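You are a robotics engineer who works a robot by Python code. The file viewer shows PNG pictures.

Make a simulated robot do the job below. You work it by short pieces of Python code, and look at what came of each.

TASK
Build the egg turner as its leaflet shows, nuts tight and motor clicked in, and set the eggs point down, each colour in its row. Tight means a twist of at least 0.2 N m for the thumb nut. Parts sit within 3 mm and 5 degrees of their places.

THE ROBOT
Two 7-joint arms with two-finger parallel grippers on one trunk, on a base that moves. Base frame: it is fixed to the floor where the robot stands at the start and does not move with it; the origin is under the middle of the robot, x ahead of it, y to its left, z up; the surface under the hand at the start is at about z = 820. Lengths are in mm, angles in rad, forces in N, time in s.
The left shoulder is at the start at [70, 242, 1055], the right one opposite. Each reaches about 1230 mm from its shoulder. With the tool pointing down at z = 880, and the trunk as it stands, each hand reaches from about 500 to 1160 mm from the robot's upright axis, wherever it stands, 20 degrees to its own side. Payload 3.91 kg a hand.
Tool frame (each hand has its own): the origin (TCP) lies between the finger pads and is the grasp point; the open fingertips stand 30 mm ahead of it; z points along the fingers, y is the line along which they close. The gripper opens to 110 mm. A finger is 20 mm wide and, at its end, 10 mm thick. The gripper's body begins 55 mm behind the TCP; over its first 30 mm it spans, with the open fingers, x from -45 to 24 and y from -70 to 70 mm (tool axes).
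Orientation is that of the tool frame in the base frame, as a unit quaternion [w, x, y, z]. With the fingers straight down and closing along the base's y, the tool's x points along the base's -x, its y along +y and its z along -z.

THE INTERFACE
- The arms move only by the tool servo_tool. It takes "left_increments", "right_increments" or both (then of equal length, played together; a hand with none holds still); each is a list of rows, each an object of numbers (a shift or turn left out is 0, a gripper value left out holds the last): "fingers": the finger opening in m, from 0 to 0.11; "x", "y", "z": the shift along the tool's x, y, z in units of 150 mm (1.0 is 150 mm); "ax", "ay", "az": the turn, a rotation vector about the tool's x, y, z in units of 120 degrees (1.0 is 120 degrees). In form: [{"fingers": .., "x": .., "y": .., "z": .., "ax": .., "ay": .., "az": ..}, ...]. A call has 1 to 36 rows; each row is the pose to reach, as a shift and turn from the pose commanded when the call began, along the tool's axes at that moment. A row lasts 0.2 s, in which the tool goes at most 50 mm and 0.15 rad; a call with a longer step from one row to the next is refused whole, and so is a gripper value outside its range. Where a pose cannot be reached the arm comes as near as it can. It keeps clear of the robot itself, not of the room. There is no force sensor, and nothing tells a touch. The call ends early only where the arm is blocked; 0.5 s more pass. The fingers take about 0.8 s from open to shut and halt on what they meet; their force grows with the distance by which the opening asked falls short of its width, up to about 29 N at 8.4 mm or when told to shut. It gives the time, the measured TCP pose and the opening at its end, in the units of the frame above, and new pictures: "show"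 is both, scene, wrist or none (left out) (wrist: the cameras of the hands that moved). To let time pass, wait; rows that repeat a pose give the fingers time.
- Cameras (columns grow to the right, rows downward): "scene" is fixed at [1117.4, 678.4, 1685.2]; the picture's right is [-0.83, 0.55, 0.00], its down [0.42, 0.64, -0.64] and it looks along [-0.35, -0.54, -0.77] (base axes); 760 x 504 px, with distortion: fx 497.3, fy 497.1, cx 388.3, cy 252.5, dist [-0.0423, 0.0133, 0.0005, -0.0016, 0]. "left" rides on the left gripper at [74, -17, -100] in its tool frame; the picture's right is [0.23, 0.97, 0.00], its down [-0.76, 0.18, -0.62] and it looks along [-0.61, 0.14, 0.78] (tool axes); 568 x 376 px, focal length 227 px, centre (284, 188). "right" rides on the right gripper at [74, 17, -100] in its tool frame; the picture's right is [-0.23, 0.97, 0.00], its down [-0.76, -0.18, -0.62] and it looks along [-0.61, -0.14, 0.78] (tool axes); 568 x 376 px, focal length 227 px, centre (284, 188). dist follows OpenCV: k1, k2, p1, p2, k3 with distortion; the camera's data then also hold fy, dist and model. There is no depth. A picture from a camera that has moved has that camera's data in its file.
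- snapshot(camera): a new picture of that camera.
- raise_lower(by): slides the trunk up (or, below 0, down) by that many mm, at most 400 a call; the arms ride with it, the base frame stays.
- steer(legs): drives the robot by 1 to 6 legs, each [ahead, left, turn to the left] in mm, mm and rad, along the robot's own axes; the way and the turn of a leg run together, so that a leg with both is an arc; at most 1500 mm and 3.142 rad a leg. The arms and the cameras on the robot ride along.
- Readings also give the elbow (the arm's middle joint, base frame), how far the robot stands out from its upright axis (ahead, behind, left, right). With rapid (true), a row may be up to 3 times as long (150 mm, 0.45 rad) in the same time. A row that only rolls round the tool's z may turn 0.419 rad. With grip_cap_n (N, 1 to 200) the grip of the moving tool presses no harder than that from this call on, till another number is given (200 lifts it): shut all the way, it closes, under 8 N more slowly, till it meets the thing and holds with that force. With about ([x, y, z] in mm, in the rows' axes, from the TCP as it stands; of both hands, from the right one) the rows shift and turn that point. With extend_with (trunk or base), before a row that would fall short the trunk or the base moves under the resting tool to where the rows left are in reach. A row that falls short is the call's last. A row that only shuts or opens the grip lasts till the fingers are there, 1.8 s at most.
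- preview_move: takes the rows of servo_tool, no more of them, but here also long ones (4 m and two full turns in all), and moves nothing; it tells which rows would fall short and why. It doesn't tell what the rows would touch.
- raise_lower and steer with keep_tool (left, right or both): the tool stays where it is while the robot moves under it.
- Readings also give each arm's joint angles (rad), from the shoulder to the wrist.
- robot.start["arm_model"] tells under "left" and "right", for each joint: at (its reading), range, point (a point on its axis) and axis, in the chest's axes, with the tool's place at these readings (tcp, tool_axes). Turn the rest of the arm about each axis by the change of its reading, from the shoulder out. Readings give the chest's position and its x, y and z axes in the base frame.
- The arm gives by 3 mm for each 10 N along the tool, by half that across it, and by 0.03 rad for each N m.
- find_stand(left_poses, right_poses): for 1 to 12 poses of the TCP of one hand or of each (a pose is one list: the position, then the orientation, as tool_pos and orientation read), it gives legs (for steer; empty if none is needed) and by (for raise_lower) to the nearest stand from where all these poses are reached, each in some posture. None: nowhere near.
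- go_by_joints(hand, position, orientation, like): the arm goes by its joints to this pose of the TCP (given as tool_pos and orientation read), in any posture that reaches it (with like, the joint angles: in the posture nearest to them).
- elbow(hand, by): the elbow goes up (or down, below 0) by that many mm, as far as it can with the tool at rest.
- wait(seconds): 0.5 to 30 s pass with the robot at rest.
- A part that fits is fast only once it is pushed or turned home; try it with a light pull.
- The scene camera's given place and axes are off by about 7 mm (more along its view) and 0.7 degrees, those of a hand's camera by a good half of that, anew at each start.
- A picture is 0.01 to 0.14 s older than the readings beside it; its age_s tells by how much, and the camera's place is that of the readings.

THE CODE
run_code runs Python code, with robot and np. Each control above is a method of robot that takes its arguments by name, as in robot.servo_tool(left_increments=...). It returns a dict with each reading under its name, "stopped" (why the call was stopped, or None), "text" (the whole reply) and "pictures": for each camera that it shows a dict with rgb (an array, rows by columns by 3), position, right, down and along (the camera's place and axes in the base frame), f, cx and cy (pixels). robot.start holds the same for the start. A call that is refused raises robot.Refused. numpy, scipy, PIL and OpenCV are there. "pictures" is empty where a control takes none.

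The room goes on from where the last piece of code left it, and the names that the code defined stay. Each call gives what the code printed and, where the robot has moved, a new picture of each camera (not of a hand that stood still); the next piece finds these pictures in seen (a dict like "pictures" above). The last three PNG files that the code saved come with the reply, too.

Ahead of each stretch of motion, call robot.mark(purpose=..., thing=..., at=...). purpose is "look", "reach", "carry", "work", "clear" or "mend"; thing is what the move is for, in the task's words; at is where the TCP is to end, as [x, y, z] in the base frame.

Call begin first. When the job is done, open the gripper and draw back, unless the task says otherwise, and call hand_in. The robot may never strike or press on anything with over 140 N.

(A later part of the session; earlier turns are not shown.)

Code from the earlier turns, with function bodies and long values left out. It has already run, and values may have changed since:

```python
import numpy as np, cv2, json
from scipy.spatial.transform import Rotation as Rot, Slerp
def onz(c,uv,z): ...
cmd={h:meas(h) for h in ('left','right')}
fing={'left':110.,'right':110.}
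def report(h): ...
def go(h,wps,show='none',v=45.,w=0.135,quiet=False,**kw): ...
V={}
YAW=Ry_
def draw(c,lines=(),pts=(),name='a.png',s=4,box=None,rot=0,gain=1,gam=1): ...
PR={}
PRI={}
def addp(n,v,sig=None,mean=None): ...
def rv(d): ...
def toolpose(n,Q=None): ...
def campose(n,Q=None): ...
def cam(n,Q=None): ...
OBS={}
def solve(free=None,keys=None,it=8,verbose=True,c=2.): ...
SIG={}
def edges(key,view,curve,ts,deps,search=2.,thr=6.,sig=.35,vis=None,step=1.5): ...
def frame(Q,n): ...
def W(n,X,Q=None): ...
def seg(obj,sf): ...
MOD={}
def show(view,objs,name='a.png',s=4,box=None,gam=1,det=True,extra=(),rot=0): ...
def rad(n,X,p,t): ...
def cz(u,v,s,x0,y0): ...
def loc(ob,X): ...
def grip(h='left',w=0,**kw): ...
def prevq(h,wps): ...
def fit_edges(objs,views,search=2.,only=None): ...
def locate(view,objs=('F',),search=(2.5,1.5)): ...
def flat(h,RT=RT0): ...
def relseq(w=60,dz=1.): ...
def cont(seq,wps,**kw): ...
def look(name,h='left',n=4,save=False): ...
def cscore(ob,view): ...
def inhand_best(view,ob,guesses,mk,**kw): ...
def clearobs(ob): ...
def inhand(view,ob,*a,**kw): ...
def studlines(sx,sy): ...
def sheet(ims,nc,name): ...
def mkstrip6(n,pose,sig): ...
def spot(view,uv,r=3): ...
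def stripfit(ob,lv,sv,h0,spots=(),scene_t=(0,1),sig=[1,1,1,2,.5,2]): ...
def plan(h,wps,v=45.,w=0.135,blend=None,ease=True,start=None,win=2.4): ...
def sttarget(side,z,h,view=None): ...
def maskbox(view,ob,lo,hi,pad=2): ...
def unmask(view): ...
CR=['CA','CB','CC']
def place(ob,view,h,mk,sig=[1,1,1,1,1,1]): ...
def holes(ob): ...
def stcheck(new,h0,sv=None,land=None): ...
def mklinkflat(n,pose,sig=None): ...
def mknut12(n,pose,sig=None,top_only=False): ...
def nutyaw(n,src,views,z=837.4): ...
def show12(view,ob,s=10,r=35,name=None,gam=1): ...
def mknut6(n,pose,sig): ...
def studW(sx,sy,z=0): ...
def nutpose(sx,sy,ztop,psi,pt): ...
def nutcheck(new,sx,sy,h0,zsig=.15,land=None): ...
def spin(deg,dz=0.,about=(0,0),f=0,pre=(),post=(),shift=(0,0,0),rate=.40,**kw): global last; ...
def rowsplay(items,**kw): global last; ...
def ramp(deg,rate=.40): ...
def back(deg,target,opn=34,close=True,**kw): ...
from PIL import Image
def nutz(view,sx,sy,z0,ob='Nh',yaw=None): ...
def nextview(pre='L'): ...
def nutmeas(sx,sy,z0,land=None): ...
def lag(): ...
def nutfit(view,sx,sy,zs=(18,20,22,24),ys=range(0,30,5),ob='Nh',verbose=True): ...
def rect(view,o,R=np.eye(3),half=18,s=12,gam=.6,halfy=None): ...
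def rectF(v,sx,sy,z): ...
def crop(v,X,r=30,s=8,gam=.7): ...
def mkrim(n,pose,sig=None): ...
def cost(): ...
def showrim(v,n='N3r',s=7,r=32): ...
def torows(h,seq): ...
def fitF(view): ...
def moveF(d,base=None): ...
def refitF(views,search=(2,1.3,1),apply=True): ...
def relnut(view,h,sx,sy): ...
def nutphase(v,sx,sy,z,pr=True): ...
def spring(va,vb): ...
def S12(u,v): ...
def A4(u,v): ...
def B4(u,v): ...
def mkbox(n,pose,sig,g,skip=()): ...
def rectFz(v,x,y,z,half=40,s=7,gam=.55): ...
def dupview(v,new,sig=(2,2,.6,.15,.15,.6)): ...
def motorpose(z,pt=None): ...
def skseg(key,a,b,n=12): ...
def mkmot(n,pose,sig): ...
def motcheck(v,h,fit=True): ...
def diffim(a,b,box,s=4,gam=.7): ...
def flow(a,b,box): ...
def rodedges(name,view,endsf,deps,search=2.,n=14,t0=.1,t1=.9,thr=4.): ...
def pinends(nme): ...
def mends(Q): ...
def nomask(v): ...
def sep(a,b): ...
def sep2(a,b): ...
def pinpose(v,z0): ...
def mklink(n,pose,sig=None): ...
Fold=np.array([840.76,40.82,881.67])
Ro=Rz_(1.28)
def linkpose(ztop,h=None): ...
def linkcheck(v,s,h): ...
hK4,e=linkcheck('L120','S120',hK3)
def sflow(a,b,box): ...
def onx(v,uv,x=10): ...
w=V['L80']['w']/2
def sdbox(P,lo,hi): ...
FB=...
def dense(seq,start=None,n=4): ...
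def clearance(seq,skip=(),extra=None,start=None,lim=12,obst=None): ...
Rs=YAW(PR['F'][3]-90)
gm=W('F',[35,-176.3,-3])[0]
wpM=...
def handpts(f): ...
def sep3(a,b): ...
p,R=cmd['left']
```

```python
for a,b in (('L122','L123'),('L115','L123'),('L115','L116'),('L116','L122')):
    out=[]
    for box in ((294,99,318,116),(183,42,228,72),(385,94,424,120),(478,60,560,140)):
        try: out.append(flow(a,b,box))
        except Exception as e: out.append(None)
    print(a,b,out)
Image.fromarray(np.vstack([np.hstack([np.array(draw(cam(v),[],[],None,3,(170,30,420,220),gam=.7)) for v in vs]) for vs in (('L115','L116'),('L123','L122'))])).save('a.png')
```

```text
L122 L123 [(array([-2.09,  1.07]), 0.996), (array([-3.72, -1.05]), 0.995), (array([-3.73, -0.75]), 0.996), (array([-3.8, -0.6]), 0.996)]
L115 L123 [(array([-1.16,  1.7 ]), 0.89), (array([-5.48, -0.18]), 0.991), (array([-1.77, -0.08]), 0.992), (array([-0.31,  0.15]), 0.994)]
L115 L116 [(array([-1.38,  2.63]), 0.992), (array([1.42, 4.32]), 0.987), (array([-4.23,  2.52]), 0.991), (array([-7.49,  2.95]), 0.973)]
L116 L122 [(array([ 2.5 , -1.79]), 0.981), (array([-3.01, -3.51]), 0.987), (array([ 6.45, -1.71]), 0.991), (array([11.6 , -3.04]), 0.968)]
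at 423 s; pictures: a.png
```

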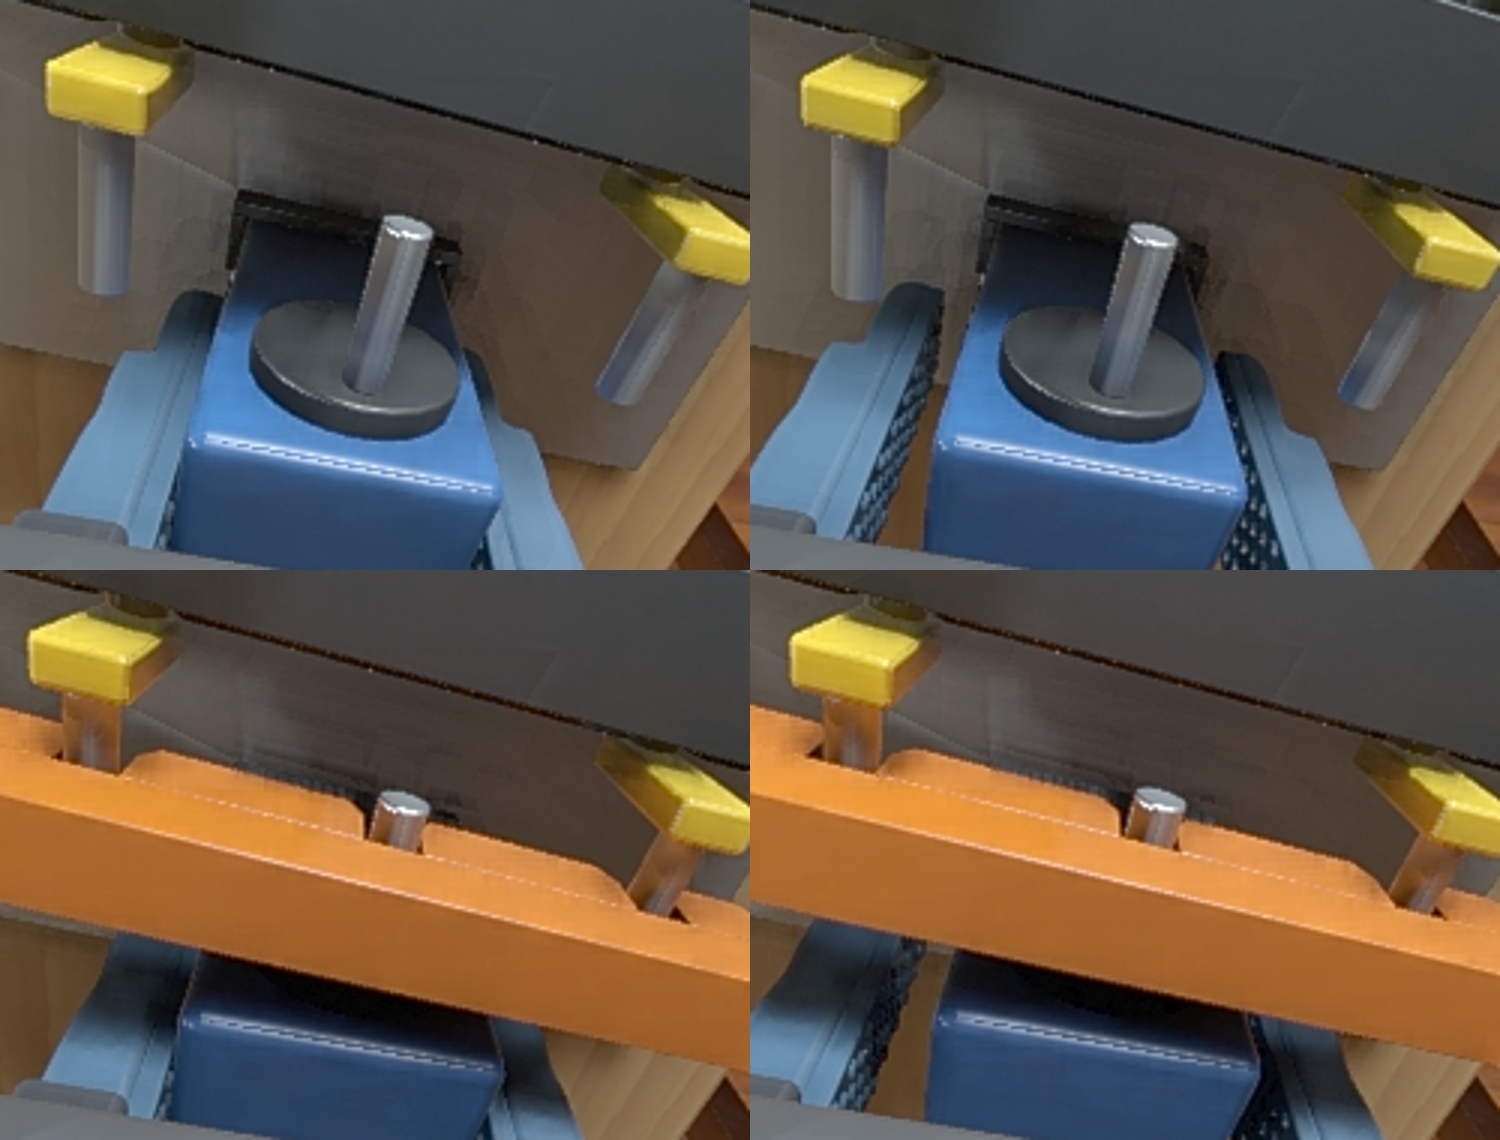

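```python
def sep3(a,b):
    f1=flow(a,b,(178,40,226,72))[0]; f2=flow(a,b,(380,92,422,120))[0]; d=np.array([401-202.,106-56.]); s=((f2-f1)@d)/(d@d)
    print(a,b,'cranks',f1,f2,'rise of hand against base mm',round(-s*68,2),'pin',flow(a,b,(293,100,316,116))[0]); return -s*68
p,R=cmd['left']
go('left',[(p+[0,0,1.8],R,0,2)]); last=robot.wait(seconds=.6); report('left'); look('L124'); sep3('L123','L124')
```

```text
left pos [ 877.2 -133.3  878.8] err [-0.29  0.68 -1.67] rot err deg [ 0.16  0.16 -0.25] w 43.6 q [ 1.6   0.17 -1.53  1.27  1.57 -1.62 -0.46] t 423.8
left pos [ 877.4 -133.4  879. ] err [-0.09  0.58 -1.47] rot err deg [ 0.16  0.33 -0.25] w 43.6 q [ 1.6   0.17 -1.53  1.27  1.58 -1.62 -0.46] t 424.5
L123 L124 cranks [ 2.65 -1.12] [-2.47 -2.31] rise of hand against base mm 1.74 pin [0.04 0.05]
at 424 s; pictures: scene
```

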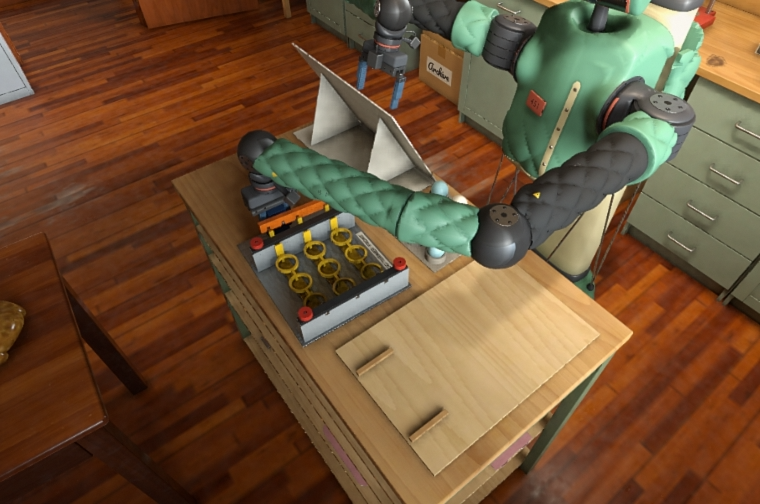

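```python
# landmarks for this view: back-right nut and the strip's edges, calibrated in the earlier motor pictures
Fnow={k:PR[k].copy() for k in ['F']+CR}
old=['L104','L112','L115']; 
def toF(v):
    p,R=toolpose(v); return (p-Fold)@Ro, Ro.T@R
o_,R_=frame(PR,'F')
for v in old:
    pf,Rf=toF(v); n=dupview(v,v+'f'); V[n]['T']=(o_+R_@pf,R_@Rf); PR['d'+n][:]=0
addp('nb',[110,-109.4,22.5,0.],[2,2,2,30]); addp('sb',[-118.4,-100.4,8.],[2,2,1])
MOD['LM']=[('no',lambda Q,t:W('F',np.c_[Q['nb'][0]+13.05*np.cos(t),Q['nb'][1]+13.05*np.sin(t),Q['nb'][2]+0*t],Q),np.linspace(0,2*np.pi,60,endpoint=False)+2*np.pi,['F','nb'],lambda X,p,t:rad('F',X,p,t)<0),
 ('nb',lambda Q,t:W('F',np.c_[Q['nb'][0]+13.05*np.cos(t),Q['nb'][1]+13.05*np.sin(t),Q['nb'][2]-10+0*t],Q),np.linspace(0,2*np.pi,60,endpoint=False)+2*np.pi,['F','nb'],lambda X,p,t:rad('F',X,p,t)>0),
 ('nh',lambda Q,t:W('F',np.c_[Q['nb'][0]+3.2*np.cos(t),Q['nb'][1]+3.2*np.sin(t),Q['nb'][2]+0*t],Q),np.linspace(0,2*np.pi,24,endpoint=False)+2*np.pi,['F','nb'],None),
 ('so',seg('F',lambda Q:((-20,Q['sb'][0],Q['sb'][2]),(92,Q['sb'][0],Q['sb'][2]))),np.linspace(0,1,40),['F','sb'],None),
 ('si',seg('F',lambda Q:((40,Q['sb'][1],Q['sb'][2]),(92,Q['sb'][1],Q['sb'][2]))),np.linspace(0,1,20),['F','sb'],None)]
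ov=[v+'f' for v in old]
for s_ in (4,2,1.3): fit_edges(['LM'],ov,s_); solve(free=['nb','sb'],keys=lambda k:k[0]=='e' and k[1][0]=='LM' and k[2] in ov,verbose=s_<1.5)
def lmpose(v,z=None):
    PRI['d'+v]=(np.zeros(6),np.array([1.5,1.5,1.5,.12,.12,.15]))
    mklink('Kh',[*W('F',[0,-137.5,30.5])[0],PR['F'][3],0,0],[1]*6); maskbox(v,'Kh',(-88,-6,-24),(88,6,22),3); maskbox(v,'Kh',(-10,6,-34),(10,17,-10),2); maskbox(v,'Kh',(60,6,-34),(80,17,-10),2)
    for s_ in (4,2,1.2): fit_edges(['LM','F'],[v],s_); solve(free=['d'+v],keys=lambda k:k[0]=='e' and k[2]==v and k[1][0] in('LM','F'),verbose=False)
    unmask(v); p,R=toolpose(v); t=loc('F',p); print(v,'fix',PR['d'+v],SIG['d'+v][:3],'tcp F',t,'tip',loc('F',p+R@[0,0,56])); return t
for v in ov+['L123']: lmpose(v)
p,R=cmd['left']
robot.mark(purpose='mend',thing='motor',at=[float(p[0]),float(p[1]),878.])
go('left',[(p+[0,0,17],R,0,6)]); look('S125','scene',4); go('left',[(p+[0,0,8],R,0,5)]); look('L125'); t=lmpose('L125')
show('L125',['LM'],'a.png',2.4,(0,0,568,250),gam=.7)
```

```text
nb [ 109.37 -109.85   22.85    0.  ] +- [ 0.11  0.02  0.11 29.99]
sb [-118.82 -100.25    6.1 ] +- [0.13 0.05 0.9 ]
L104f fix [ 0.15 -0.07 -0.25  0.08 -0.03  0.02] [0.18 0.04 0.22] tcp F [  36.   -176.04    6.7 ] tip [  35.81 -175.89  -49.3 ]
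L112f fix [ 0.46  0.2  -0.44  0.01 -0.04  0.07] [0.18 0.03 0.22] tcp F [  36.01 -177.23    7.22] tip [  35.81 -177.03  -48.78]
L115f fix [ 0.19 -0.05 -0.07  0.03  0.06 -0.  ] [0.17 0.03 0.2 ] tcp F [  35.29 -176.7    -3.55] tip [  35.23 -176.6   -59.55]
L123 fix [ 0.78  0.77 -0.22  0.03  0.01  0.21] [0.16 0.03 0.2 ] tcp F [  35.86 -176.45   -4.17] tip [  35.57 -176.25  -60.16]
left pos [ 878.  -132.8  897.6] err [0.51 1.18 0.13] rot err deg [ 0.16  0.16 -0.25] w 43.6 q [ 1.61  0.17 -1.51  1.27  1.58 -1.64 -0.46] t 425.8
left pos [ 876.9 -135.   888.4] err [-0.59 -1.02 -0.07] rot err deg [ 0.16  0.16 -0.25] w 43.6 q [ 1.6   0.17 -1.52  1.27  1.58 -1.63 -0.46] t 426.7
L125 fix [0.47 0.67 0.64 0.01 0.06 0.5 ] [0.19 0.04 0.24] tcp F [  35.96 -176.71    8.01] tip [  35.76 -176.52  -47.99]
at 427 s; pictures: scene, left, a.png
```

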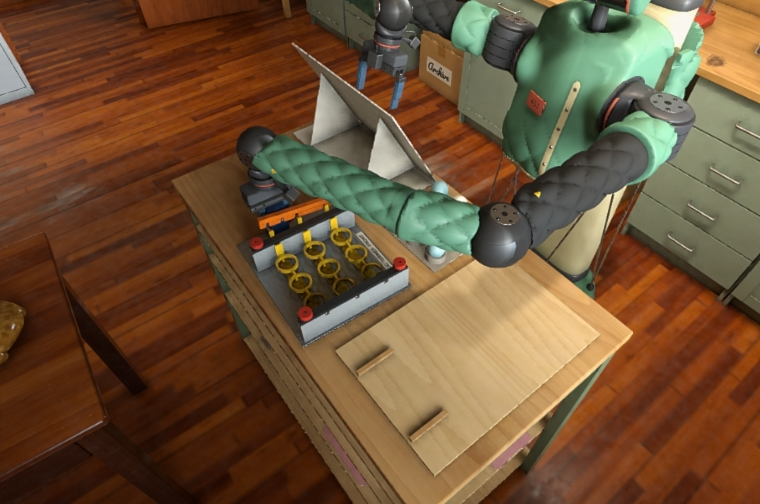

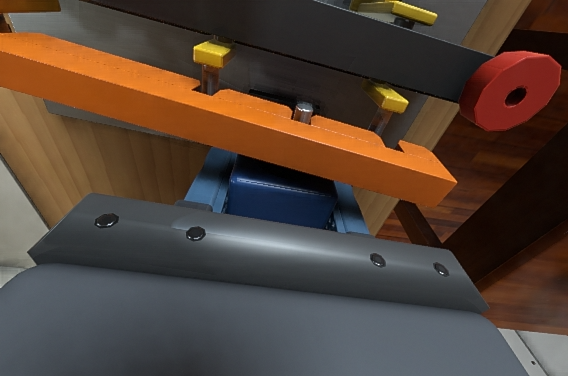

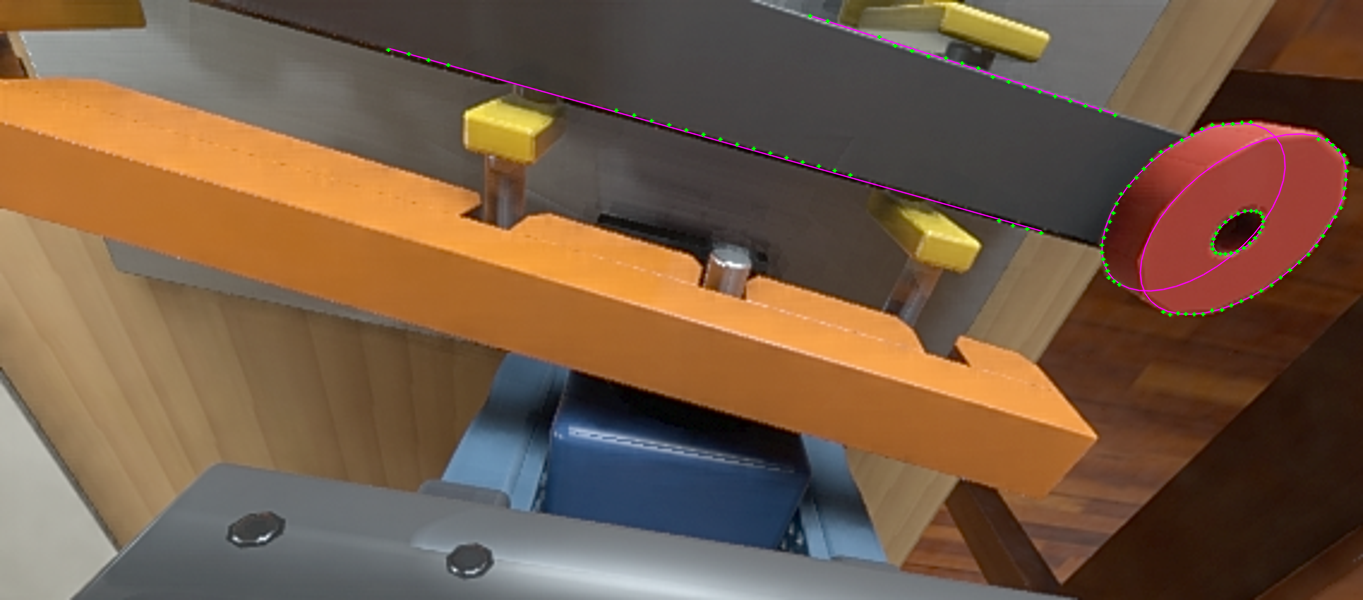

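```python
p,R=cmd['left']; q=p+[-.4,.3,0]
go('left',[(q+[0,0,-2],R,0,3),(np.array([q[0],q[1],877.3]),R,0,4)]); look('L126'); t=lmpose('L126'); sep3('L123','L126')
if t[2]<-1.5:
    go('left',[(np.array([q[0],q[1],864.5]),R,0,5),]); last=robot.wait(seconds=.5); look('L127'); lmpose('L127'); sep3('L126','L127'); sep3('L123','L127'); report('left')
Image.fromarray(np.hstack([np.array(draw(cam(v),[],[],None,3,(170,30,420,220),gam=.7)) for v in ('L126','L127')])).save('a.png')
```

```text
left pos [ 876.3 -134.1  877.8] err [-0.79 -0.42  0.5 ] rot err deg [ 0.16  0.16 -0.25] w 43.6 q [ 1.59  0.17 -1.52  1.27  1.57 -1.62 -0.46] t 427.9
L126 fix [ 0.8   0.79  0.14  0.05 -0.07  0.19] [0.16 0.03 0.2 ] tcp F [  34.94 -176.52   -4.1 ] tip [  34.89 -176.35  -60.1 ]
L123 L126 cranks [4.29 1.12] [2.74 0.59] rise of hand against base mm 0.54 pin [0.07 0.01]
left pos [ 877.1 -133.2  876.4] err [ 0.01  0.48 11.9 ] rot err deg [ 0.32  0.   -0.09] w 43.6 q [ 1.58  0.17 -1.52  1.27  1.56 -1.62 -0.46] t 429.2
L127 fix [ 0.12  0.18 -0.39  0.05 -0.06  0.09] [0.16 0.04 0.2 ] tcp F [  35.29 -176.39   -5.46] tip [  35.35 -176.07  -61.46]
L126 L127 cranks [-1.51  0.93] [0.99 1.25] rise of hand against base mm -0.83 pin [ 0.05 -0.09]
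L123 L127 cranks [2.83 2.04] [3.8  1.84] rise of hand against base mm -0.3 pin [ 0.12 -0.01]
left pos [ 877.1 -133.2  876.4] err [ 0.01  0.48 11.9 ] rot err deg [ 0.32  0.   -0.09] w 43.6 q [ 1.58  0.17 -1.52  1.27  1.56 -1.62 -0.46] t 429.7
at 430 s; pictures: scene, left, a.png
```

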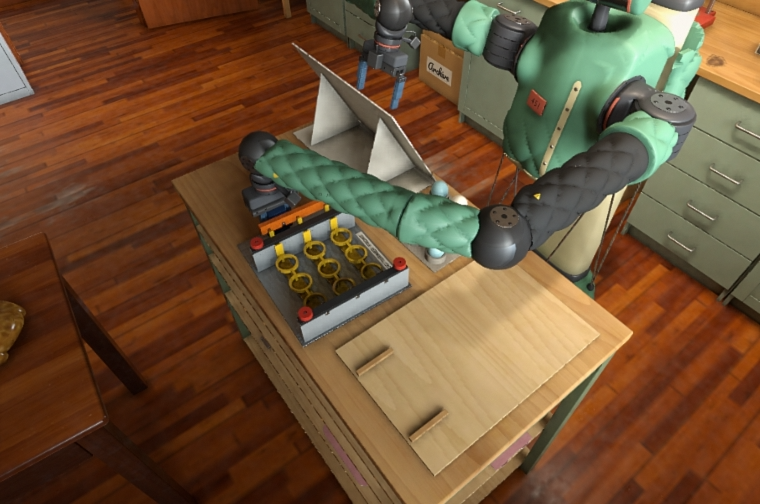

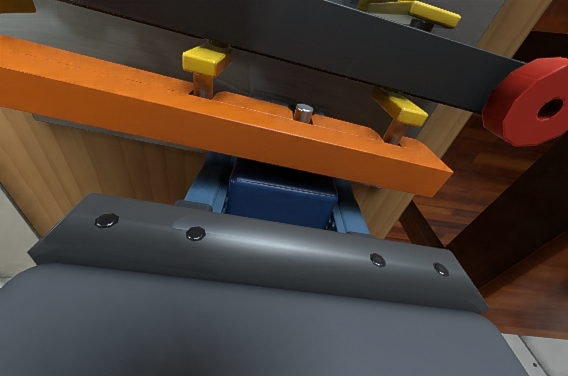

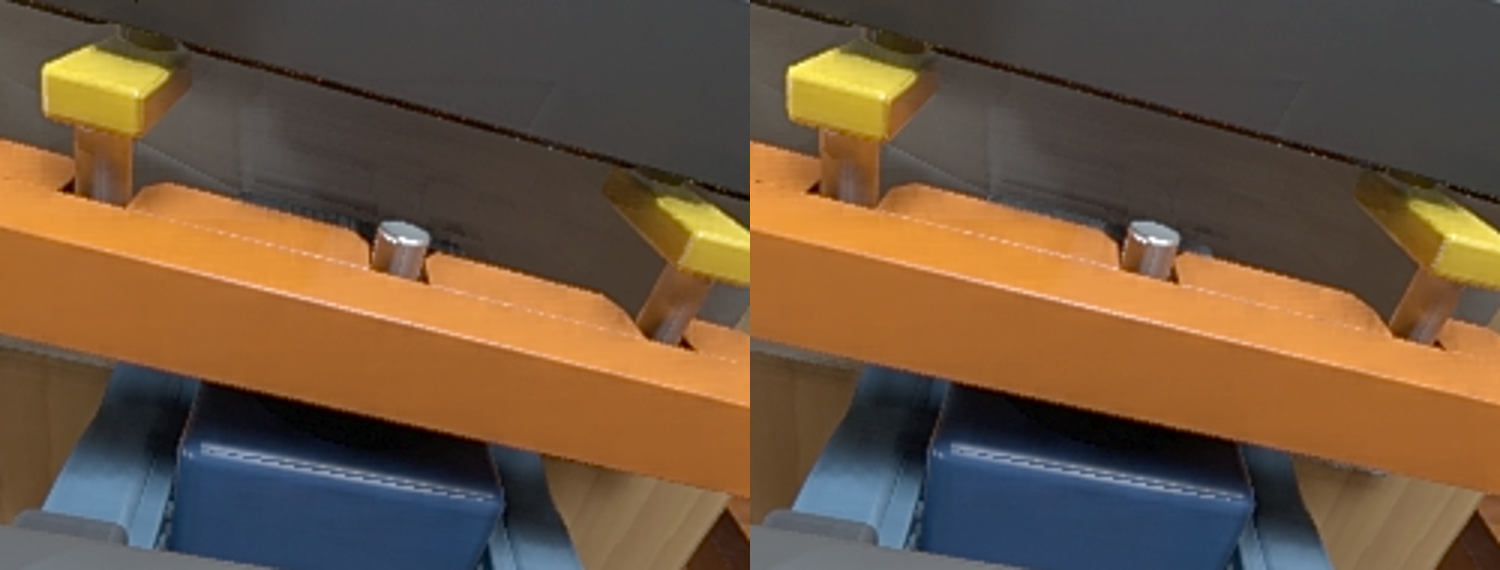

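```python
p,R=cmd['left']
go('left',[(np.array([p[0],p[1],875.]),R,0,5),(np.array([p[0],p[1],877.5]),R,0,2)]); last=robot.wait(seconds=.6); report('left')
look('L128'); r_=sep3('L127','L128'); lmpose('L128')
if abs(r_)<.3:
    robot.mark(purpose='clear',thing='motor',at=[float(p[0]),float(p[1]),955.])
    rowsplay([((0,0,0),0,64)]); look('L129'); sep3('L128','L129'); lmpose('L129')
    for box in ((294,99,318,116),(183,42,228,72),(385,94,424,120),(478,60,560,140)): print(flow('L128','L129',box),flow('L122','L129',box))
```

```text
left pos [ 877.1 -133.3  876.5] err [ 0.01  0.38 -1.  ] rot err deg [ 0.32  0.   -0.17] w 43.6 q [ 1.58  0.17 -1.52  1.27  1.56 -1.62 -0.46] t 431.0
left pos [ 877.1 -133.3  876.5] err [ 0.01  0.38 -1.  ] rot err deg [ 0.32  0.   -0.17] w 43.6 q [ 1.58  0.17 -1.52  1.28  1.56 -1.62 -0.46] t 431.6
L127 L128 cranks [ 0.07 -0.26] [-0.09 -0.11] rise of hand against base mm 0.04 pin [ 0.03 -0.  ]
L128 fix [ 0.18  0.24 -0.53  0.06 -0.06  0.14] [0.16 0.04 0.2 ] tcp F [  35.38 -176.42   -5.51] tip [  35.41 -176.09  -61.51]
left pos [ 876.9 -133.8  877.5] err [-0.19 -0.12  0.  ] rot err deg [-0.    0.32 -0.25] w 63.5 q [ 1.58  0.17 -1.52  1.27  1.56 -1.62 -0.46] t 432.2
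L128 L129 cranks [ 0.05 -2.53] [-2.44 -2.64] rise of hand against base mm 0.81 pin [-1.38 -2.93]
L129 fix [ 0.69 -0.03  0.61  0.05 -0.07  0.21] [0.16 0.03 0.2 ] tcp F [  35.74 -176.87   -3.62] tip [  35.5  -176.84  -59.62]
(array([-1.35, -2.9 ]), 0.993) (array([-3.11, -1.83]), 0.973)
(array([ 0.07, -2.53]), 0.994) (array([-0.81, -1.72]), 0.993)
(array([-2.45, -2.63]), 0.997) (array([-2.43, -1.67]), 0.995)
(array([-3.38, -2.47]), 0.994) (array([-3.47, -1.76]), 0.995)
at 432 s; pictures: scene, left
```

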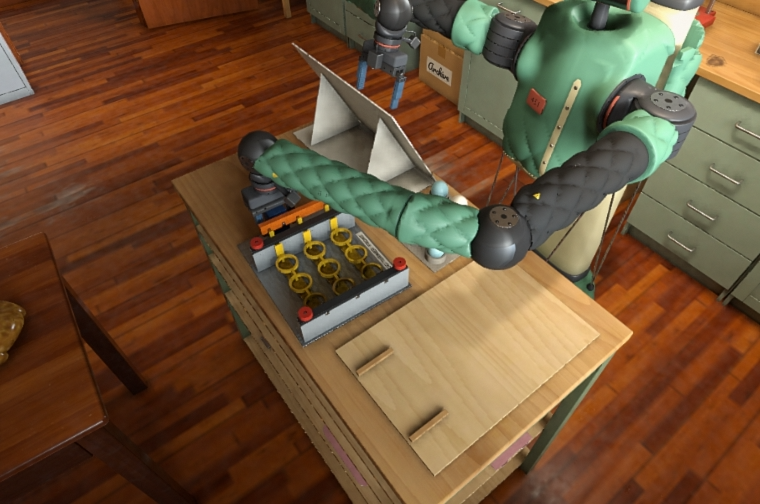

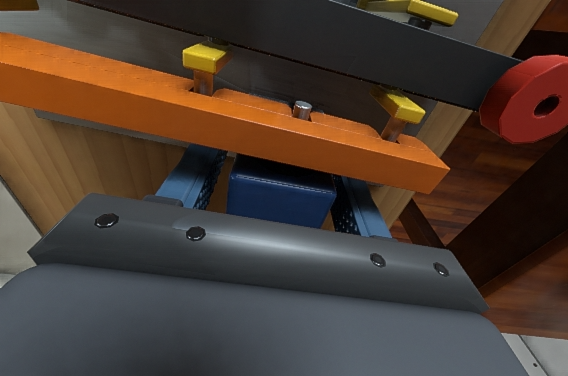

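```python
look('S129','scene',8); refitF(['S129'])
lmpose('L129')
clearobs('Kh'); mklink('Kh',[*W('F',[0,-137.5,30])[0],PR['F'][3],0,0],[2,2,2,1,1.5,1])
for s_ in (4,2.5,1.2): fit_edges(['Kh'],['L129'],s_); solve(free=['Kh'],keys=lambda k:k[0]=='e' and k[1][0]=='Kh',verbose=s_<1.5)
print(loc('F',W('Kh',[[-70,0,0],[0,0,0],[70,0,0]])))
show('L129',['Kh'],'a.png',2.6,(0,0,500,220),gam=.7)
p,R=cmd['left']; Rl=YAW(PR['F'][3]-180); gl=W('Kh',[-20.5,0,0])[0]+[0,0,14.5]
wpL=[(p+[0,0,30],R,64,18),(p+[0,0,80],R,64,25),(p+[-6,3,86],YAW(-102),60),(gl+[6,-3,42],YAW(-172),30),(gl+[0,0,34],Rl,26),(gl,Rl,26,12)]
print(clearance(plan('left',wpL)), prevq('left',wpL))
```

```text
['S129'] shift [-0.14  0.    0.02] n 478 F [839.5   41.85 881.67   0.76]
L129 fix [ 0.63 -0.02  0.61  0.05 -0.07  0.24] [0.16 0.03 0.2 ] tcp F [  35.74 -176.87   -3.62] tip [  35.51 -176.84  -59.62]
Kh [840.59 -96.5  912.48   1.08   1.41  -0.49] +- [0.09 0.08 0.16 0.1  0.18 0.15]
[[ -70.73 -138.74   30.21]
 [  -0.74 -138.36   30.81]
 [  69.26 -137.97   31.41]]
{'motor': 9.2, 'link': 5.8, 'wallR': 6.1, 'crank0': 6.2} every row is in reach
at 432 s; pictures: scene, a.png
```

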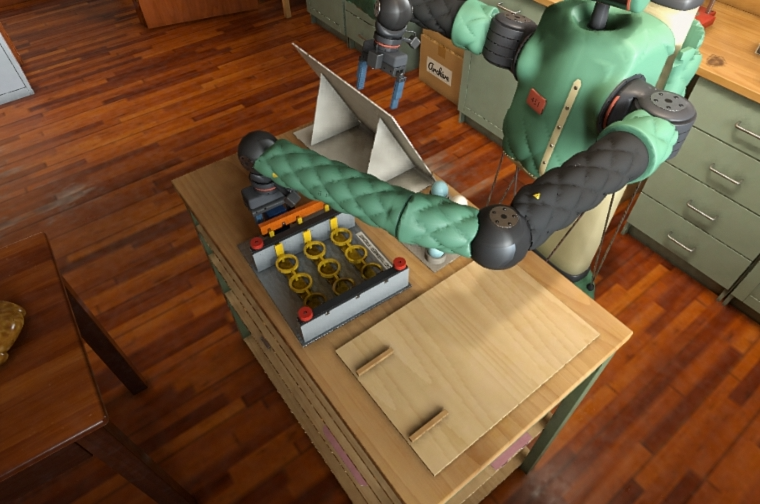

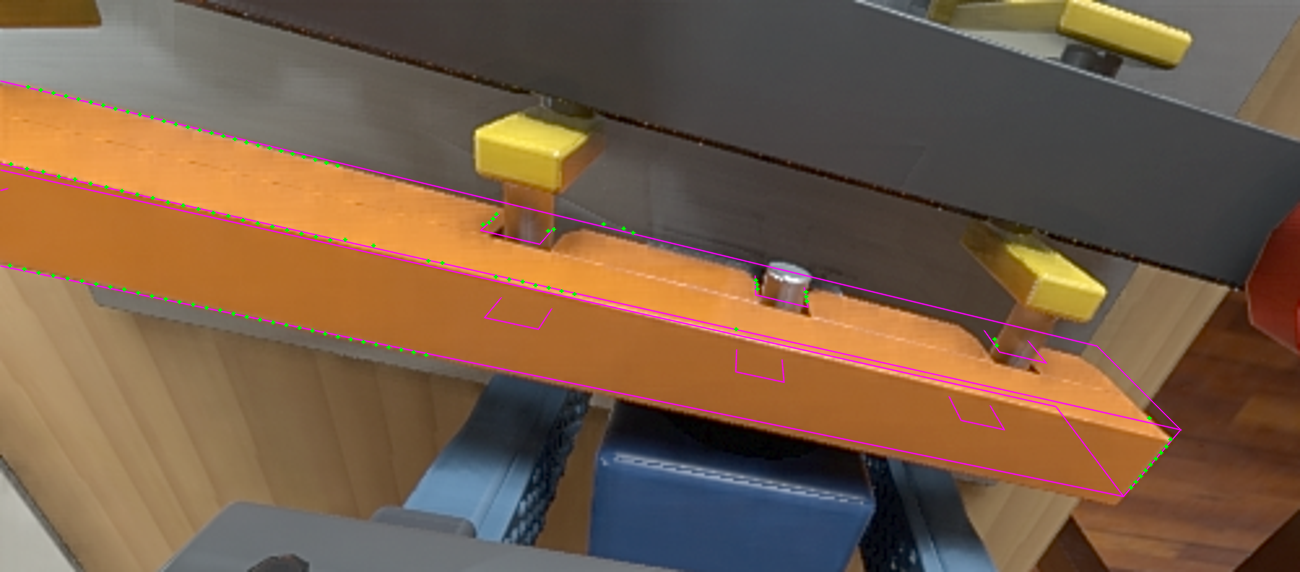

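```python
gl=W('F',[-20.5,-138.9,44.6])[0]
wpL=[(p+[0,0,30],R,64,18),(p+[0,0,80],R,64,25),(p+[-6,3,86],YAW(-102),60),(gl+[6,-3,42],YAW(-172),30),(gl+[0,0,34],Rl,26),(gl,Rl,26,12)]
print(clearance(plan('left',wpL)))
robot.mark(purpose='mend',thing='link',at=[float(v) for v in gl])
go('left',wpL); look('L130'); look('S130','scene',8)
clearobs('Kh'); mklink('Kh',[*W('F',[0,-138.9,30.2])[0],PR['F'][3],0,0],[1,2,1,1,1.5,.5]); maskbox('L130','Kh',(-88,-6,-24),(88,6,0),2); maskbox('L130','Mh',(-22,-20,0),(22,26,88),2)
locate('L130',CR+['F'],(3,2,1.2)); unmask('L130')
for s_ in (3,2,1.2): fit_edges(['Kh'],['L130','S130'],s_); solve(free=['Kh'],keys=lambda k:k[0]=='e' and k[1][0]=='Kh',verbose=s_<1.5)
print(loc('F',W('Kh',[[-70,0,0],[0,0,0],[70,0,0]]))); pp,RR=toolpose('L130'); hK5=(RR.T@(PR['Kh'][:3]-pp),RR.T@frame(PR,'Kh')[1]); print(hK5[0])
```

```text
{'motor': 9.2, 'link': 5.4, 'wallR': 5.6, 'crank0': 5.5}
left pos [819.4 -97.7 926.8] err [-1.44 -0.4   0.53] rot err deg [0.11 0.23 0.04] w 25.9 q [ 1.61  0.28 -1.47  1.48  1.6  -1.69 -1.92] t 436.7
L130 pose fix [ 0.88  0.16 -1.01  0.13  0.21 -0.  ] +- [0.09 0.09 0.13 0.04 0.04 0.03] offset [-0.14 -0.63 -0.58] [0.19 0.48 0.06]
Kh [841.63 -97.19 912.06  -0.22   0.93   0.02] +- [0.24 0.05 0.22 0.05 0.17 0.23]
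[[ -69.7  -137.86   30.41]
 [   0.29 -139.06   30.39]
 [  70.28 -140.26   30.37]]
[21.05 -0.4  13.45]
at 437 s; pictures: scene, left
```

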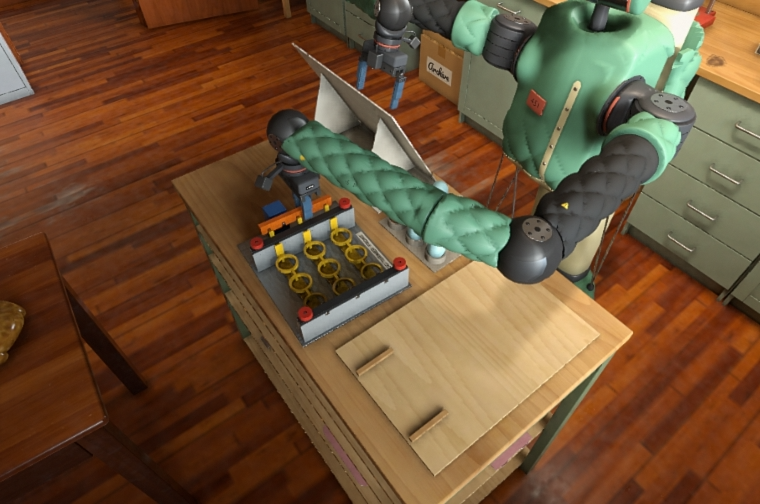

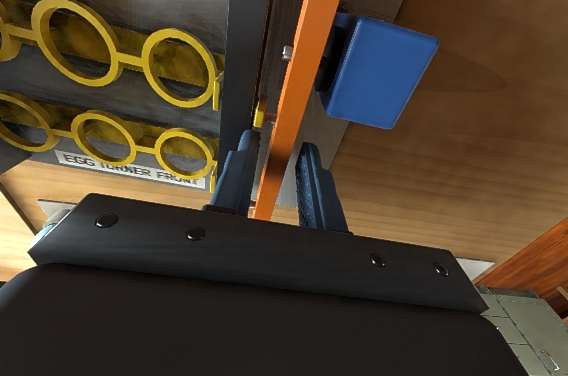

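```python
grip('left',0); p,R=cmd['left']; R2=rv([-.2,-.2,0])@R
go('left',[(p+[0,.2,8],R,0,5),(p+[0,1.0,16],R2,0,5)]); hK6,e=linkcheck('L131','S131',(hK5[0]*[1,0,1],hK4[1]))
```

```text
left pos [820.  -97.3 926.6] err [-0.84  0.    0.33] rot err deg [0.11 0.23 0.04] w 11.4 q [ 1.61  0.28 -1.47  1.48  1.6  -1.69 -1.92] t 437.5
left pos [820.9 -96.1 942.7] err [0.06 0.2  0.43] rot err deg [ 0.2   0.2  -0.07] w 11.4 q [ 1.62  0.28 -1.45  1.48  1.6  -1.7  -1.92] t 439.0
L131 pose fix [ 0.92 -0.48 -0.79  0.08  0.21  0.09] +- [0.11 0.1  0.13 0.04 0.05 0.03] offset [ 0.51 -0.56 -0.32] [0.25 0.42 0.09]
Kh world [841.47 -96.56 928.26   0.72   0.93  -0.33] +- [0.18 0.06 0.2  0.08 0.17 0.24] in tool [20.18  0.01 13.62] [-0.09 -0.17 -0.26]
link top in F [[ -69.86 -138.38   46.18]
 [   0.14 -138.43   46.58]
 [  70.14 -138.48   46.99]]
at 439 s; pictures: scene, left
```

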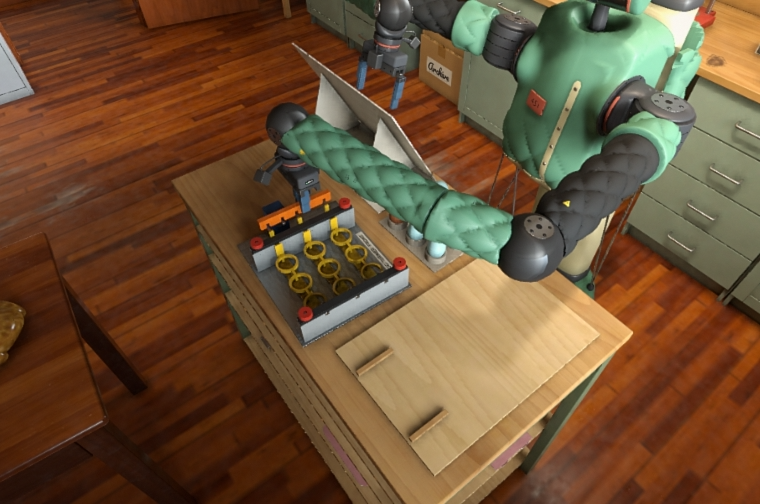

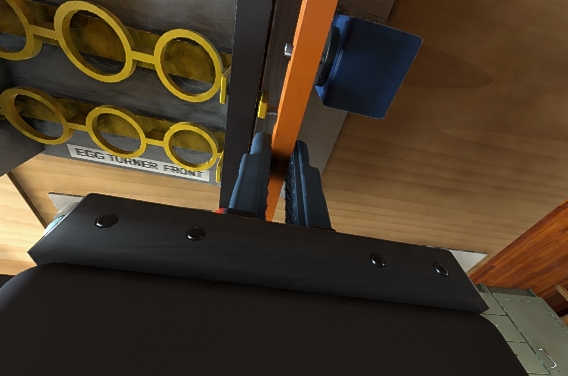

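```python
p,R=cmd['left']
robot.mark(purpose='carry',thing='link',at=[float(v) for v in p+[0,.8,-16.5]])
go('left',[(p+[0,.8,-5],R,0,4),(p+[0,.9,-16.8],R,0,4)]); hK7,e=linkcheck('L132','S132',hK6)
if abs(e[1,1]+138)<1.2 and e[1,2]<31.5:
    robot.mark(purpose='clear',thing='link',at=[float(v) for v in p+[0,0,18]])
    rowsplay([((0,0,.6),0,24)]); look('L133'); look('S133','scene',8)
    clearobs('Kh'); maskbox('L133','Kh',(-88,-6,-24),(88,6,0),2); maskbox('L133','Mh',(-22,-20,0),(22,26,88),2); locate('L133',CR+['F'],(3,2,1.2)); unmask('L133')
    for s_ in (2,1.2): fit_edges(['Kh'],['L133','S133'],s_); solve(free=['Kh'],keys=lambda k:k[0]=='e' and k[1][0]=='Kh',verbose=False)
    print(loc('F',W('Kh',[[-70,0,0],[0,0,0],[70,0,0]])))
for v in ('L118','L119','L120','L130','L131','L132','L133'):
    clearobs('Mh'); mkbox('Mh',[*W('F',[35,-176,-59])[0],PR['F'][3],0,0],[.5,.5,3,.5,.01,.01],'mg')
    for s_ in (3,2,1.2): fit_edges(['Mh'],[v],s_,only=lambda k:k in('e0-1+1','e1-1+1','e1+1+1')); solve(free=['Mh'],keys=lambda k:k[0]=='e' and k[1][0]=='Mh',verbose=False)
    print(v,loc('F',W('Mh',[[0,0,88]])[0]),len([k[1][1] for k in OBS if k[0]=='e' and k[1][0]=='Mh']))
```

```text
left pos [819.8 -94.8 927. ] err [-1.04  0.6   1.53] rot err deg [ 0.2   0.09 -0.07] w 11.4 q [ 1.61  0.28 -1.46  1.49  1.59 -1.69 -1.92] t 440.8
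L132 pose fix [ 0.49 -0.75 -0.84  0.11  0.22  0.14] +- [0.09 0.09 0.13 0.04 0.05 0.03] offset [-0.83 -0.72  0.05] [0.21 0.37 0.11]
Kh world [840.27 -95.76 912.63   0.79   0.79  -0.4 ] +- [0.22 0.06 0.22 0.08 0.17 0.27] in tool [20.3  -0.06 12.84] [-0.1  -0.01  0.05]
link top in F [[ -71.05 -137.65   30.46]
 [  -1.05 -137.61   30.95]
 [  68.95 -137.57   31.44]]
left pos [819.8 -95.7 927.7] err [-1.04 -0.3   1.63] rot err deg [ 0.31  0.2  -0.07] w 24.3 q [ 1.61  0.28 -1.46  1.48  1.59 -1.69 -1.92] t 441.8
L133 pose fix [ 0.68 -0.38 -1.21  0.04  0.27  0.15] +- [0.09 0.09 0.13 0.04 0.04 0.03] offset [-0.04 -1.44  0.11] [0.27 0.5  0.13]
[[ -70.66 -138.05   30.37]
 [  -0.66 -138.     30.44]
 [  69.34 -137.95   30.51]]
L118 [  34.74 -175.77   27.52] 2
L119 [  34.98 -175.23   29.57] 3
L120 [  35.65 -176.     30.07] 2
L130 [  35.01 -174.91   28.77] 3
L131 [  34.84 -175.77   26.29] 2
L132 [  35.16 -174.86   29.05] 3
L133 [  35.44 -174.87   28.94] 3
at 442 s; pictures: scene, left
```

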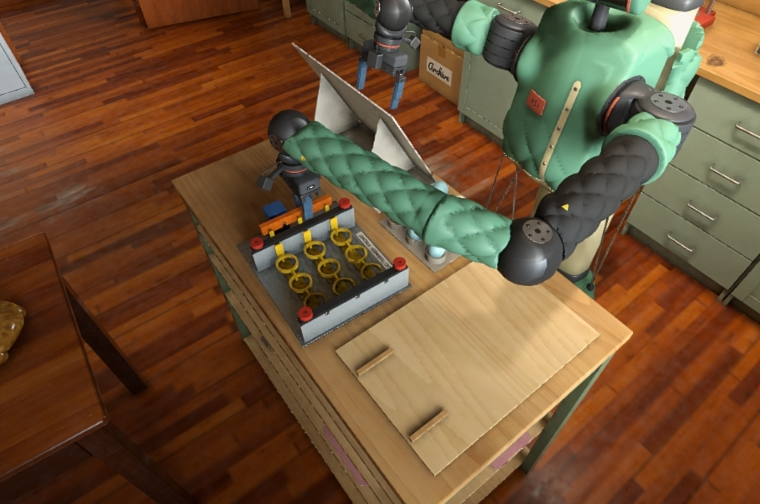

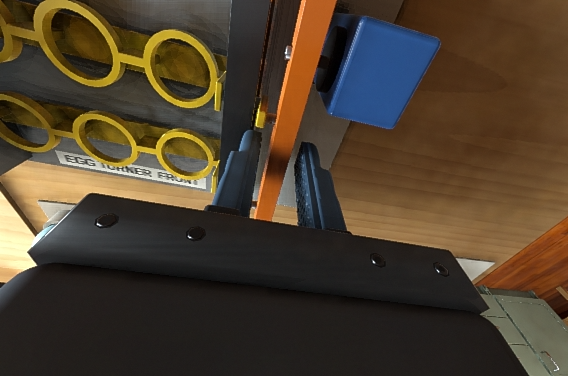

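```python
A=np.array(draw(cam('L68'),[],[],None,4,(345,90,568,270))); B=np.array(draw(cam('L61'),[],[],None,4,(330,20,568,260)))
Image.fromarray(A).save('a.png'); Image.fromarray(B).save('b.png'); draw(cam('S133'),[],[],None,9,(370,170,505,280)); draw(cam('S80'),[],[],'c.png',9,(370,170,505,280))
```

```text
at 442 s; pictures: a.png, b.png, c.png
```

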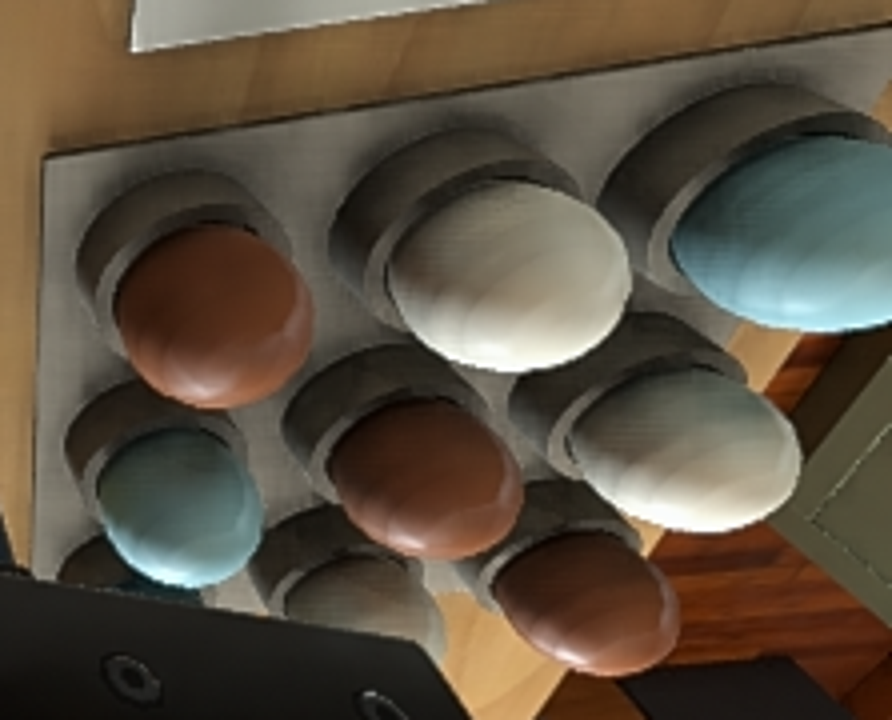

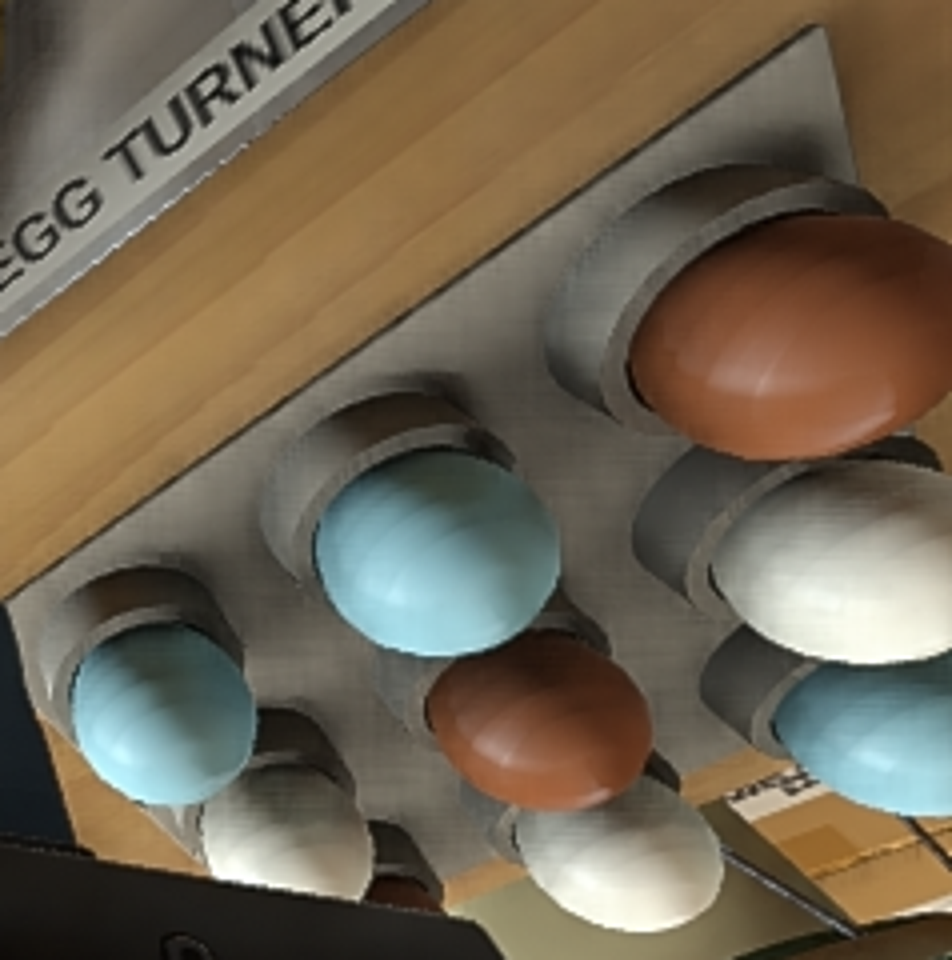

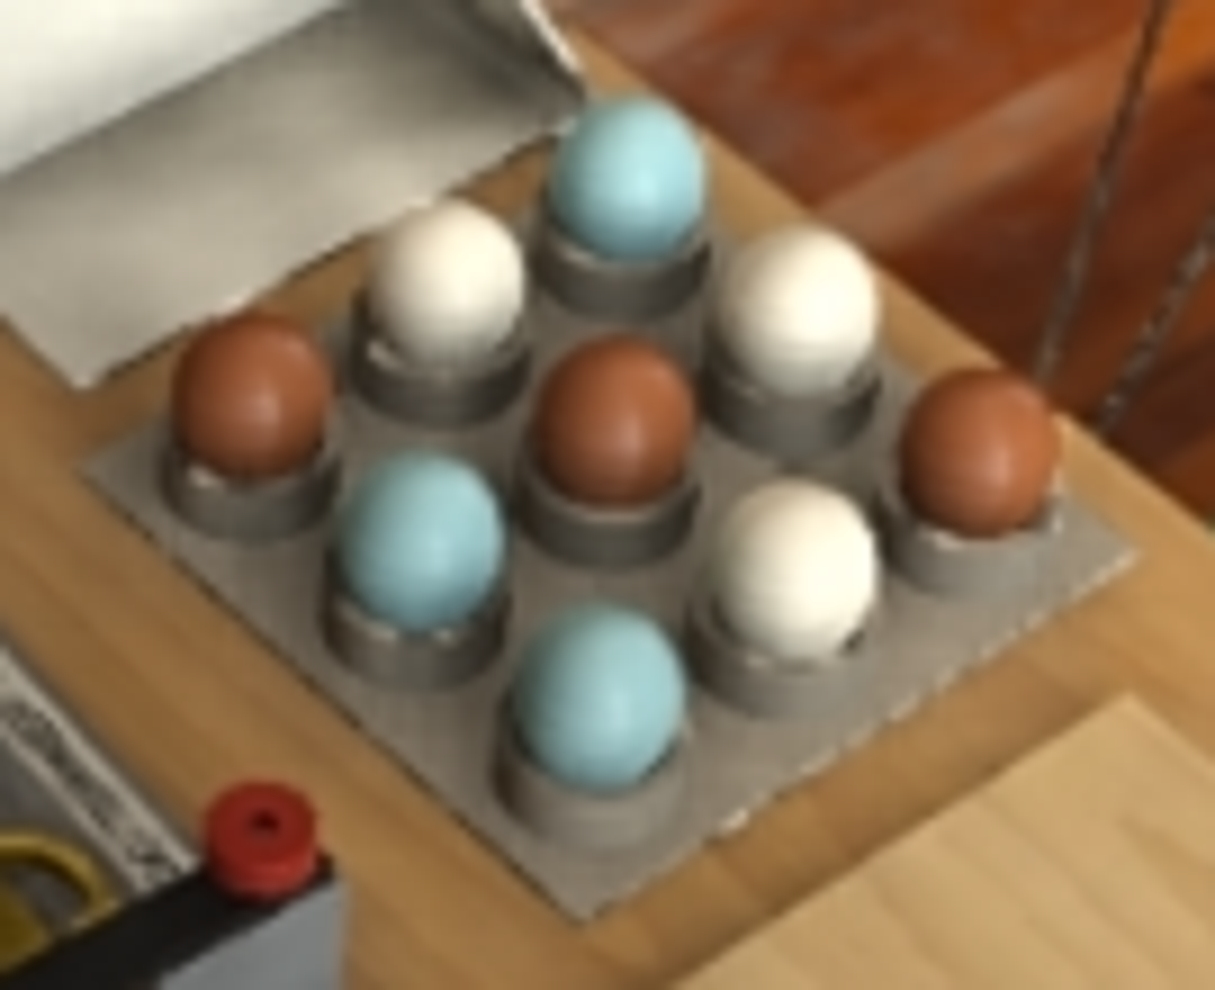

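```python
c=cam('S80')
px={'brown1':(252,395),'white1':(447,285),'blue1':(628,177),'blue2':(420,541),'brown2':(614,421),'white2':(797,311),'blue3':(600,698),'white3':(794,569),'brown3':(980,452)}
EG=list(px)
def eggcurve(n,view,half):
    def f(Q,t):
        o=Q[n][:3]; R=rv([Q[n][3],Q[n][4],0]); g=Q[n+'g']; S=np.array([g[0],g[0],g[1] if half>0 else g[2]])
        cc=(R.T@(campose(view,Q)[0]-o))/S; d=np.linalg.norm(cc); w=cc/d; u=np.cross(w,[0,0,1.]); u/=np.linalg.norm(u); v=np.cross(u,w)
        P=w/d+np.sqrt(1-1/d**2)*(np.cos(t)[:,None]*u+np.sin(t)[:,None]*v); return o+(P*S)@R.T
    return f
def eggsd(n,P,grow=0):
    o=PR[n][:3]; R=rv([PR[n][3],PR[n][4],0]); g=PR[n+'g']; Y=(P-o)@R; S=np.where(Y[:,2:3]>0,[[g[0],g[0],g[1]]],[[g[0],g[0],g[2]]])+grow
    k=np.linalg.norm(Y/S,axis=1); k1=np.linalg.norm(Y/S**2,axis=1)+1e-9; return k*(k-1)/k1
def eggedges(n,view,search,others=(),zmin=-1e9,vis2=None):
    for half in (1,-1):
        def vis(X,p,t):
            z=(X-PR[n][:3])@rv([PR[n][3],PR[n][4],0])[:,2]; ok=(z*half>=0)&(X[:,2]>zmin)
            d=p-X; d/=np.linalg.norm(d,axis=1)[:,None]
            for m in others:
                if m!=n:
                    for s in np.arange(10,140,8): ok&=eggsd(m,X+s*d)>2.5
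            return ok&(vis2(X,p) if vis2 else True)
        edges((n,half),view,eggcurve(n,view,half),np.linspace(0,2*np.pi,72,endpoint=False),[n,n+'g'],search=search,vis=vis,thr=5)
for n,u in px.items():
    X=onz(c,cz(*u,9,370,170),856); addp(n,[*X,0,0],[4,4,5,2,2]); addp(n+'g',[21.5,26,28],[1.5,4,4]); print(n,X)
ev=['L58','L59','L60','L52','L61','L63','L65','L66','L68','L69','L70','L72','L74','L75','L81','S80','S67']
for v in ev:
    if v[0]=='L':
        PR['d'+v][:]=0; PRI['d'+v]=(np.zeros(6),np.array([.6,.6,.6,.12,.12,.12]))
for s_ in (5,3.5):
    for n in EG:
        for v in ev: eggedges(n,v,s_ if v[0]=='L' else 2,EG,zmin=850)
    solve(free=EG,keys=lambda k:k[0]=='e' and k[1][0] in EG,verbose=False,it=4)
for n in EG: print(n,PR[n])
def showeggs(v,box,s,name=None,eggs=None):
    L=[]
    for n in eggs or EG:
        for half in(1,-1):
            X=eggcurve(n,v,half)(PR,np.linspace(0,2*np.pi,90)-np.pi/2*half); z=(X-PR[n][:3])[:,2]*half; X=X[z>=0]
            if len(X)>1 and ((X-campose(v)[0])@campose(v)[1][:,2]).min()>20: L.append(X)
    return draw(cam(v),L,[o['uv'] for k,o in OBS.items() if k[0]=='e' and k[2]==v and k[1][0] in (eggs or EG)],name,s,box)
showeggs('L68',(345,90,568,270),5,'a.png'); showeggs('L61',(330,20,568,260),4,'b.png')
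```

```text
brown1 [624.06  -6.35 856.  ]
white1 [556.16 -11.67 856.  ]
blue1 [488.62 -18.79 856.  ]
blue2 [618.38  61.41 856.  ]
brown2 [550.3   54.72 856.  ]
white2 [483.58  49.06 856.  ]
blue3 [612.73 129.92 856.  ]
white3 [544.61 122.68 856.  ]
brown3 [477.38 117.25 856.  ]
brown1 [621.74  -8.2  851.82   1.04  -0.33]
white1 [553.46 -14.05 851.66  -0.93   2.34]
blue1 [485.84 -19.78 851.4    0.22   1.04]
blue2 [615.8   59.53 851.94  -1.27   1.78]
brown2 [548.24  53.83 851.5   -1.3   -0.2 ]
white2 [480.17  47.76 851.25  -1.12   0.99]
blue3 [611.51 126.94 853.     0.46   0.9 ]
white3 [543.75 121.28 852.61  -0.27   1.25]
brown3 [474.86 115.85 851.41  -0.43   0.09]
at 442 s; pictures: a.png, b.png
```

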